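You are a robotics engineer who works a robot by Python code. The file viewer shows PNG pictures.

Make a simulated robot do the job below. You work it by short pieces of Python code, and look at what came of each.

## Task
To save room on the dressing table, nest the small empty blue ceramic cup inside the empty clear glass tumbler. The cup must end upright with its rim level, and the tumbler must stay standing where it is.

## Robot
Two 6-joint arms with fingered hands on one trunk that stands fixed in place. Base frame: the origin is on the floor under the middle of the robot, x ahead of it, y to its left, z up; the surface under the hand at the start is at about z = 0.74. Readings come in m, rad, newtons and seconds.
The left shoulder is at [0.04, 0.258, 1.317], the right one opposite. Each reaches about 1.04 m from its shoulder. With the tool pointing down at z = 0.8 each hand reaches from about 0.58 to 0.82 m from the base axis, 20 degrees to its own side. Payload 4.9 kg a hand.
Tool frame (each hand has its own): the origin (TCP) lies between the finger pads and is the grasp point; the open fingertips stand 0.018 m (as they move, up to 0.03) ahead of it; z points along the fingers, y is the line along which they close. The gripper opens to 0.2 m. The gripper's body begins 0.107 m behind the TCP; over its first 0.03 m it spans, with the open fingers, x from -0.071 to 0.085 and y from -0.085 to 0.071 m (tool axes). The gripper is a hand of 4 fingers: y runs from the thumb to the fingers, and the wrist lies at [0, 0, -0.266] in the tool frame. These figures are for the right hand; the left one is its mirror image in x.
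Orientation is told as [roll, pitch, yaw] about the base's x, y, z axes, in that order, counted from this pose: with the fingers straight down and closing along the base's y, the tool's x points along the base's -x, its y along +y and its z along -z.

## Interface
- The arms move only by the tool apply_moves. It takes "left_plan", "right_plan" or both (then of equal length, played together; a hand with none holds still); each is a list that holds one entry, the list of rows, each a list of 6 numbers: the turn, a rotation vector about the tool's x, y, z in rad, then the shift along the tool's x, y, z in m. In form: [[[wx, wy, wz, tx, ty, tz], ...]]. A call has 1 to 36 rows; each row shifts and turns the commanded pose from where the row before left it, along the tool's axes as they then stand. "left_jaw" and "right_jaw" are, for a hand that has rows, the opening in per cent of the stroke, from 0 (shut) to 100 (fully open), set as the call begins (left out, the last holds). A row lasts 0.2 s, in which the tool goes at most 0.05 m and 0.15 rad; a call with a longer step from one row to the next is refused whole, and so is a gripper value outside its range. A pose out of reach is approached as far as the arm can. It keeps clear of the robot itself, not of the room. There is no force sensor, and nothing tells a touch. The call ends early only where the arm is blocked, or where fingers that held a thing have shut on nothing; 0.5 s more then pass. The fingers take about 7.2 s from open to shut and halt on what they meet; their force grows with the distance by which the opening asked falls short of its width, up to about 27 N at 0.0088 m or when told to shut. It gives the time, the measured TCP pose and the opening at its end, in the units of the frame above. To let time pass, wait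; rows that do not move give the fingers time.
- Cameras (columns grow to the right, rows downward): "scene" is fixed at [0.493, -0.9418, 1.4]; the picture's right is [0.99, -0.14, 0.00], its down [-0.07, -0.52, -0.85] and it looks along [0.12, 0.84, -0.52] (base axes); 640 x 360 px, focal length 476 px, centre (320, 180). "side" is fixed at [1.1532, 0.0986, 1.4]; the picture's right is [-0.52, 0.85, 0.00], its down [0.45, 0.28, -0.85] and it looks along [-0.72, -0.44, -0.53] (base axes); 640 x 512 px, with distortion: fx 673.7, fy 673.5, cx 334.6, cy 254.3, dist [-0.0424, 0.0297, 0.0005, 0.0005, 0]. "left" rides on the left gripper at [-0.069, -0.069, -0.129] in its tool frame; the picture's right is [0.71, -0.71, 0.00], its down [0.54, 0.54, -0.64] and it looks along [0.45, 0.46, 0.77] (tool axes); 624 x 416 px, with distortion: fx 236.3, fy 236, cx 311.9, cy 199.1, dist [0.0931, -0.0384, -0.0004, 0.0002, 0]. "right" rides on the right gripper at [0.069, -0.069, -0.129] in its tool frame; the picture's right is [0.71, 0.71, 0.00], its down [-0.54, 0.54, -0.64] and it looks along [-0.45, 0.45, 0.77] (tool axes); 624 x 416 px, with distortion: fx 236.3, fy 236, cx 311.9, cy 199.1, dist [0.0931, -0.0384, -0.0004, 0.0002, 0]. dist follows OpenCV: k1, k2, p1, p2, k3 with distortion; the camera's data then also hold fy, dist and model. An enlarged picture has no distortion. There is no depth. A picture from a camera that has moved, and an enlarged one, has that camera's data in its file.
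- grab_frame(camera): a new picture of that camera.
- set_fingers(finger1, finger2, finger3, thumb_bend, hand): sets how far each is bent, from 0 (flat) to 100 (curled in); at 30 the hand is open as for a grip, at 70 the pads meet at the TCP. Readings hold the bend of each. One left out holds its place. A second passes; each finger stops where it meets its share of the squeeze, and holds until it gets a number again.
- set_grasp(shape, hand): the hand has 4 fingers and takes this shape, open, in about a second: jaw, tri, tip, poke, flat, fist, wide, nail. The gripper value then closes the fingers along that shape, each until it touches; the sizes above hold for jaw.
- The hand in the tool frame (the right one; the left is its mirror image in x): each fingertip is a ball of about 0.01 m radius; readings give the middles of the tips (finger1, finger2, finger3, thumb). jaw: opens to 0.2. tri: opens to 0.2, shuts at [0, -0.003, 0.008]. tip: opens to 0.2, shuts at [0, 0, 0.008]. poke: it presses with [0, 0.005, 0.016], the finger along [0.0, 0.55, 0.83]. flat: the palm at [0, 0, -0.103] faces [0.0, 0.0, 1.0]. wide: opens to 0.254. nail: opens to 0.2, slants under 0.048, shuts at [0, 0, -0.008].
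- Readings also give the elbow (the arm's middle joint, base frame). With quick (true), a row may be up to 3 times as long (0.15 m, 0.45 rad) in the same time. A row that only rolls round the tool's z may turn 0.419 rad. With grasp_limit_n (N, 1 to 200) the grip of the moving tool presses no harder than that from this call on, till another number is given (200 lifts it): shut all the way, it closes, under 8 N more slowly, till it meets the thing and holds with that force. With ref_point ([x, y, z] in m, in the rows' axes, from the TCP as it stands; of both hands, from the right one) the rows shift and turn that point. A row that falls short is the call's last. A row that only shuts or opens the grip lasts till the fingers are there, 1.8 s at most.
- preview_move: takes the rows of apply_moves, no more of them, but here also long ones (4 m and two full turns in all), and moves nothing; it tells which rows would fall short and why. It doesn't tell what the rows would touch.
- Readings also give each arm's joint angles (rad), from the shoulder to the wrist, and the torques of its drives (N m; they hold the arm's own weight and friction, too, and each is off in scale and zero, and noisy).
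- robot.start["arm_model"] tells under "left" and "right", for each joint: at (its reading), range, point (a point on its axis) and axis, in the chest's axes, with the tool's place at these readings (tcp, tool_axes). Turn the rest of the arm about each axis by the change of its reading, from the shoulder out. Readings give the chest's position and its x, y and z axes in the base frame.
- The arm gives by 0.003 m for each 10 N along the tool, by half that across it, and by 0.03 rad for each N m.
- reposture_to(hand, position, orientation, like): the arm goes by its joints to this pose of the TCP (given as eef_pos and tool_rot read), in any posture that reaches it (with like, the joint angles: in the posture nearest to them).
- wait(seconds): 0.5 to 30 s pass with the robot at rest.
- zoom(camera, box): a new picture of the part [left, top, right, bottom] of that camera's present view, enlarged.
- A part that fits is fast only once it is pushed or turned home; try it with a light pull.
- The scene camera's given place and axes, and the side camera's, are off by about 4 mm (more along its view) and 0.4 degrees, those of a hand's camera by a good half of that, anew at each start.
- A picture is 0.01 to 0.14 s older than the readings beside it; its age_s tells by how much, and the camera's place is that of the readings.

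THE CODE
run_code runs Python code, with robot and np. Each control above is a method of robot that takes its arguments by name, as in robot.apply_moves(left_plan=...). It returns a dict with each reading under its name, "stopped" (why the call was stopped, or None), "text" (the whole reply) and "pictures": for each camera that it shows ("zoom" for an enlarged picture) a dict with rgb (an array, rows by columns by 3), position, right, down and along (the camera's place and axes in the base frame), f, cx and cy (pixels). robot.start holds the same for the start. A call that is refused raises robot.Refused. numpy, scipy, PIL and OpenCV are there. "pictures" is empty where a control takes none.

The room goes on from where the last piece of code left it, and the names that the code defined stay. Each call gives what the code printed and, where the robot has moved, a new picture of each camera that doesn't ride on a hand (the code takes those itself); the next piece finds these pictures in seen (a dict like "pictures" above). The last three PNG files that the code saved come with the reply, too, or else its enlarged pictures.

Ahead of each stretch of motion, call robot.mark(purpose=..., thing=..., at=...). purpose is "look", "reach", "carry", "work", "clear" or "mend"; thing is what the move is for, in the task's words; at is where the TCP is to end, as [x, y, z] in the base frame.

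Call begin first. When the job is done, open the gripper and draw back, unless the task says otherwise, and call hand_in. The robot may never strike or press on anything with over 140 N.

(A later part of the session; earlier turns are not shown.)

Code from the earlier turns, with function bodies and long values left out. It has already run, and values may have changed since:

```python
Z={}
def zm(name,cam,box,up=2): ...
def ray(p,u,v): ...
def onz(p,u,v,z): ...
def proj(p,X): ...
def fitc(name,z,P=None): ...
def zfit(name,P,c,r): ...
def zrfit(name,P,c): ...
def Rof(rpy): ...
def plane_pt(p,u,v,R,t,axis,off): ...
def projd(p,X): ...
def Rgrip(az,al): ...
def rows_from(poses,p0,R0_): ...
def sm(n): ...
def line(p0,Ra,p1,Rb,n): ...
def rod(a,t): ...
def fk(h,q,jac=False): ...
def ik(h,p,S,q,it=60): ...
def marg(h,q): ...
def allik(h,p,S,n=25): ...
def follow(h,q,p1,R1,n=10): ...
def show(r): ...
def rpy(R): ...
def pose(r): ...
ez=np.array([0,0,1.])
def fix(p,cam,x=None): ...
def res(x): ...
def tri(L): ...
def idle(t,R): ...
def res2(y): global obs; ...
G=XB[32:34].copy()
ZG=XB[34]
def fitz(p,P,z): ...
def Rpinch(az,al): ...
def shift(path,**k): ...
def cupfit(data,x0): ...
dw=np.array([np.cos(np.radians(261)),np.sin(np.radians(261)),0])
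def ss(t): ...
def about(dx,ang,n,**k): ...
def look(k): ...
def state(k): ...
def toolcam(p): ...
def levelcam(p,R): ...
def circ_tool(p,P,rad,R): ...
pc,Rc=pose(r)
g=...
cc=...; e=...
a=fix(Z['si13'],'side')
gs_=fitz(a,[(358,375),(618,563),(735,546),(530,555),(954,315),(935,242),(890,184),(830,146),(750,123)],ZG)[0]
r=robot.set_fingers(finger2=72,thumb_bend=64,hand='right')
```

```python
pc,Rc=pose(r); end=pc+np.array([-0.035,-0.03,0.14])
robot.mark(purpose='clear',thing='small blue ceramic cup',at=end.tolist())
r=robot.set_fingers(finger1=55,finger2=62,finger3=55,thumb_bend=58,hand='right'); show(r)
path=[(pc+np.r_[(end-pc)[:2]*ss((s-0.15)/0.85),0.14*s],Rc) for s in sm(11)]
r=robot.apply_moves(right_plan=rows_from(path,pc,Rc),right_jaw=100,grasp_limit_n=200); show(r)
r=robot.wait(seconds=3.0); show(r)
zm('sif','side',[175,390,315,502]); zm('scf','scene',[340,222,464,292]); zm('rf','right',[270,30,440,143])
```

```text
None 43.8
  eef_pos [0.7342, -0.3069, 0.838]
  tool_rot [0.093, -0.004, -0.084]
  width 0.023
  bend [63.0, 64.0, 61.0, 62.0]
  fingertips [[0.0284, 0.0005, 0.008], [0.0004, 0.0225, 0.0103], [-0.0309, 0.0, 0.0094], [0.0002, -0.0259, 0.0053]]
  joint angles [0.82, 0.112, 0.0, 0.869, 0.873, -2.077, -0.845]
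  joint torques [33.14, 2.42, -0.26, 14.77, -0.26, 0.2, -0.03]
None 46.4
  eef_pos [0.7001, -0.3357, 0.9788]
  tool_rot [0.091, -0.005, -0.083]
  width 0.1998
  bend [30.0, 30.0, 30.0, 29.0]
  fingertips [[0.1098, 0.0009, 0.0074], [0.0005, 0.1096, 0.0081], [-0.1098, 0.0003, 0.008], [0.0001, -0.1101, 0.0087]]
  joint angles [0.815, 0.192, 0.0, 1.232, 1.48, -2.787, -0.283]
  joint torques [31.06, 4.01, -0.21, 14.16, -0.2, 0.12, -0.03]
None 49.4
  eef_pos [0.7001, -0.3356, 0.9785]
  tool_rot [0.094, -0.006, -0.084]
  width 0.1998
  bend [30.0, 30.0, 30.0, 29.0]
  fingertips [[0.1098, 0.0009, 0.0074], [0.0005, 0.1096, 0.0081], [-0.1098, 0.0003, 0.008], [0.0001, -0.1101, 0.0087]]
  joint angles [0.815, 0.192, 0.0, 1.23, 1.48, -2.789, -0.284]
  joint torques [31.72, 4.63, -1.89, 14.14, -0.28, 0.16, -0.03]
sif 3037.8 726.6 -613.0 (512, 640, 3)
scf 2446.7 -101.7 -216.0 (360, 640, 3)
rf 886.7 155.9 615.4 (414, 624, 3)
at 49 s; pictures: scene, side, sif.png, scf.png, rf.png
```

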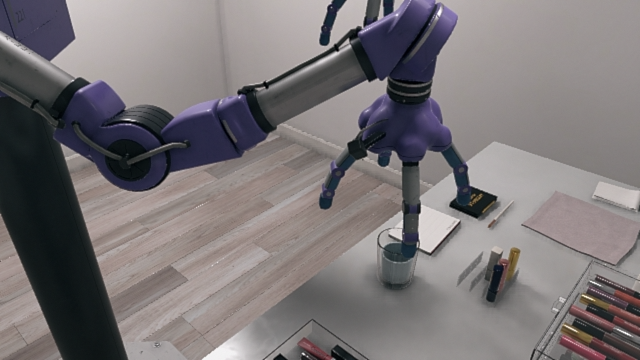

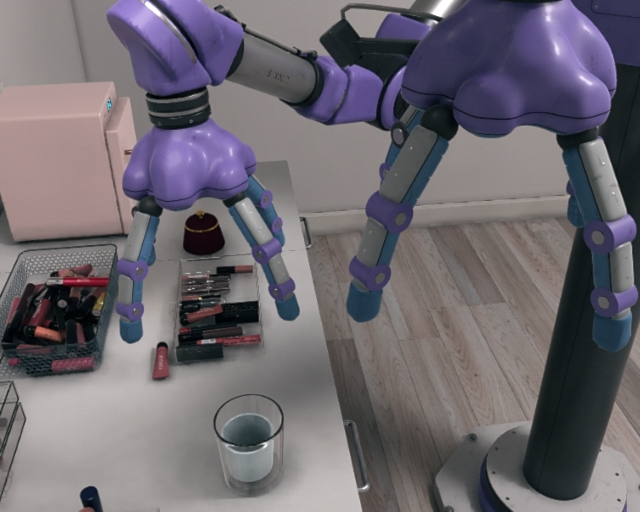

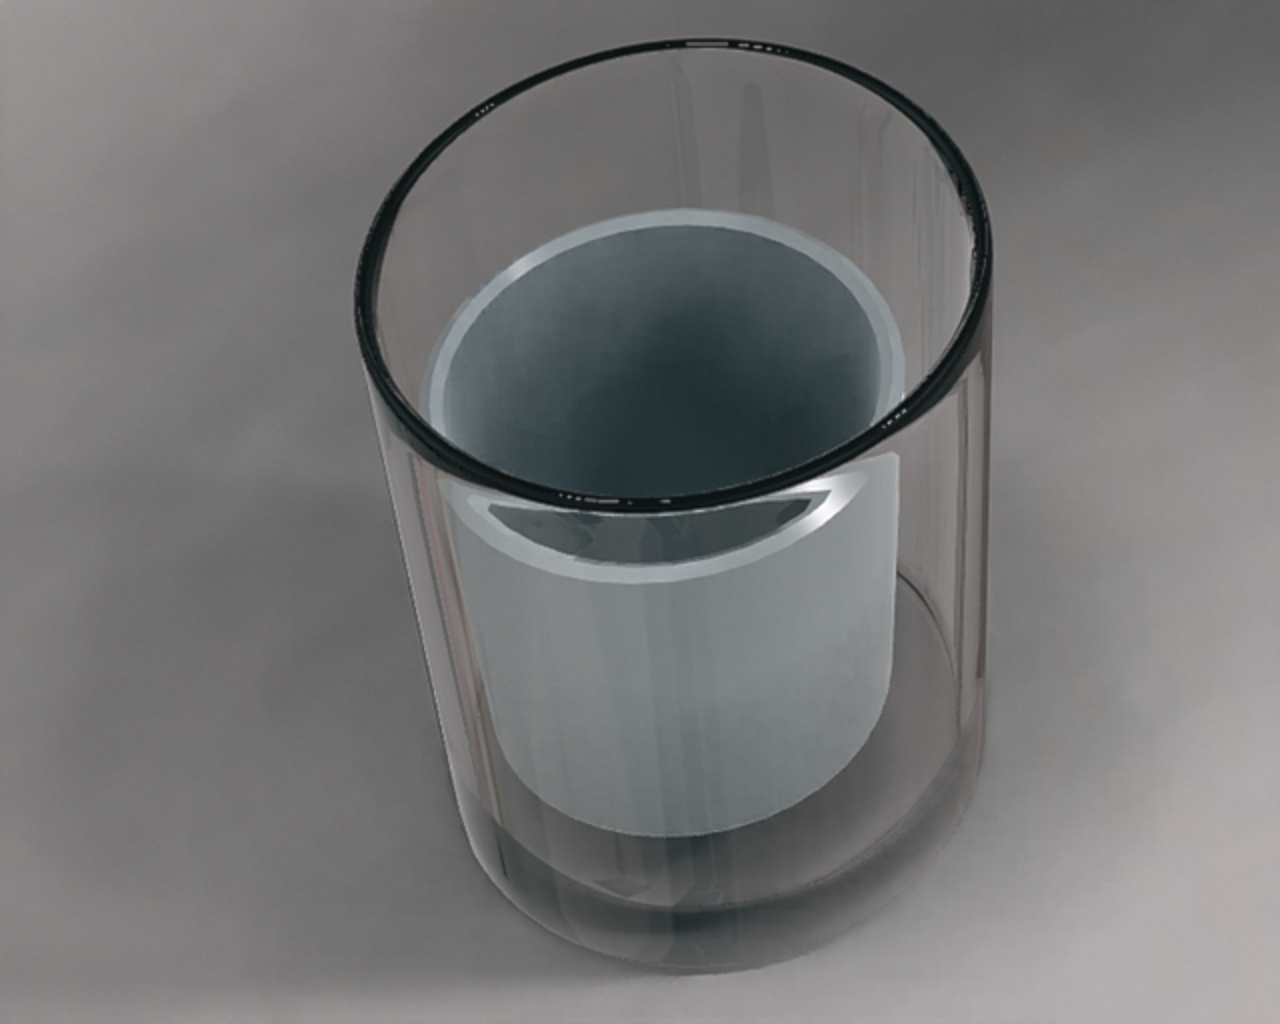

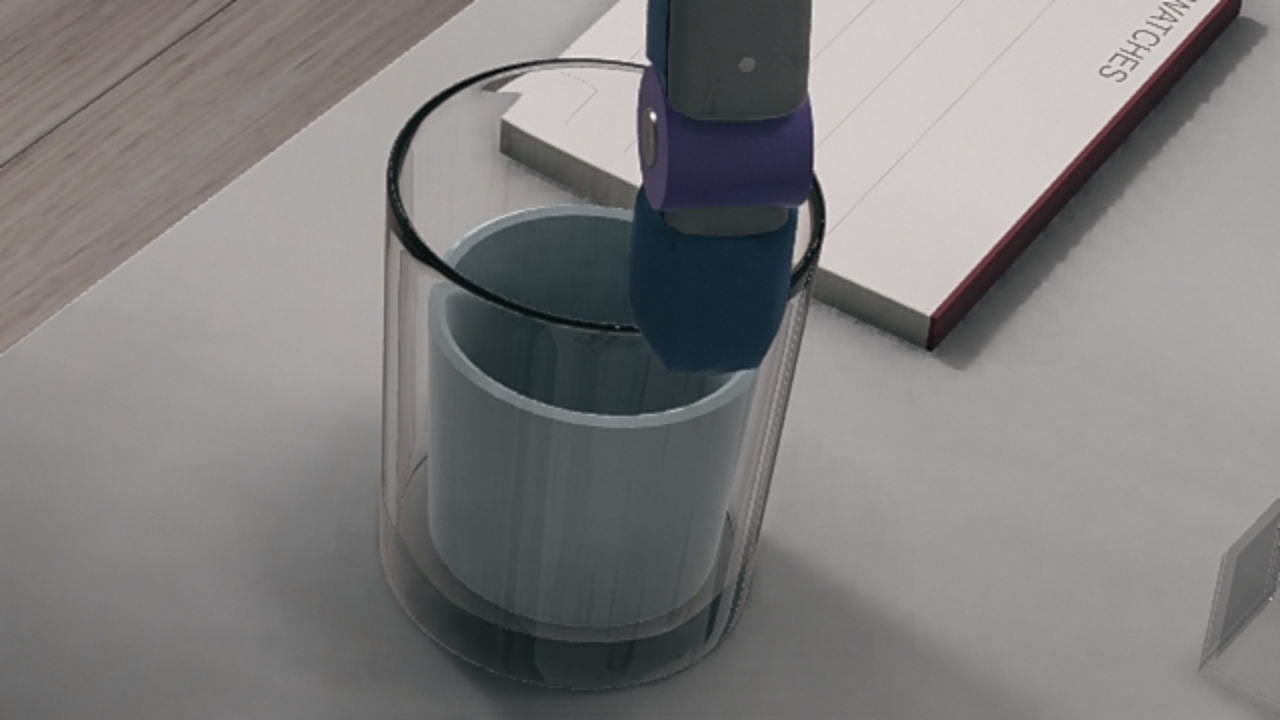

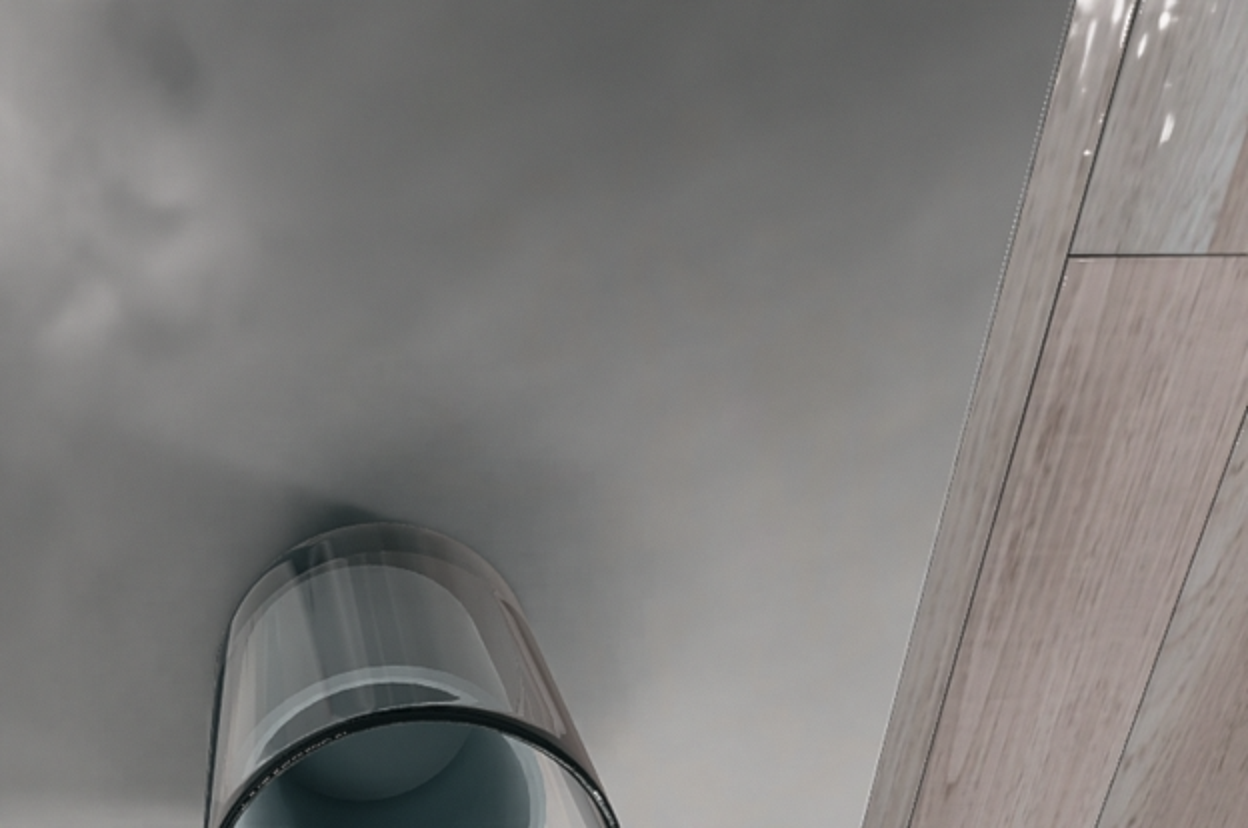

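```python
a=fix(Z['sif'],'side'); b=fix(Z['scf'],'scene')
print(fitz(a,[(354,305),(372,220),(427,146),(527,78),(627,47),(715,38),(815,53),(905,95),(970,165),(993,255),(635,514),(745,502),(545,504)],ZG)[0]-np.r_[G,0])
print(fitz(b,[(387,187),(403,128),(458,83),(518,64),(583,58),(826,218),(630,333),(540,317)],ZG)[0]-np.r_[G,0])
cupfit([(a,'rim',[(421,400),(440,335),(490,277),(570,229),(685,208),(780,223),(860,273),(905,365),(635,584),(540,570),(740,569)]),(a,'base',[(520,775),(580,818),(670,837),(760,823),(840,778)]),
(b,'rim',[(450,246),(500,216),(570,204),(630,210),(429,310),(470,376),(540,415),(625,428),(700,415)]),(b,'base',[(440,560),(480,601),(590,627),(670,610)])],np.r_[G,0.807,0.01,0.01])
```

```text
[-0.0039  0.0013  0.04  ]
[-0.0041  0.0012  0.0397]
rim [ 0.7389 -0.2687  0.8051] axis [ 0.013  -0.008   0.9999] tilt 0.9 rms 0.68
at 49 s; pictures: none, as the robot has not moved
```

Request:
hand_in()

```text
Handed in.
```

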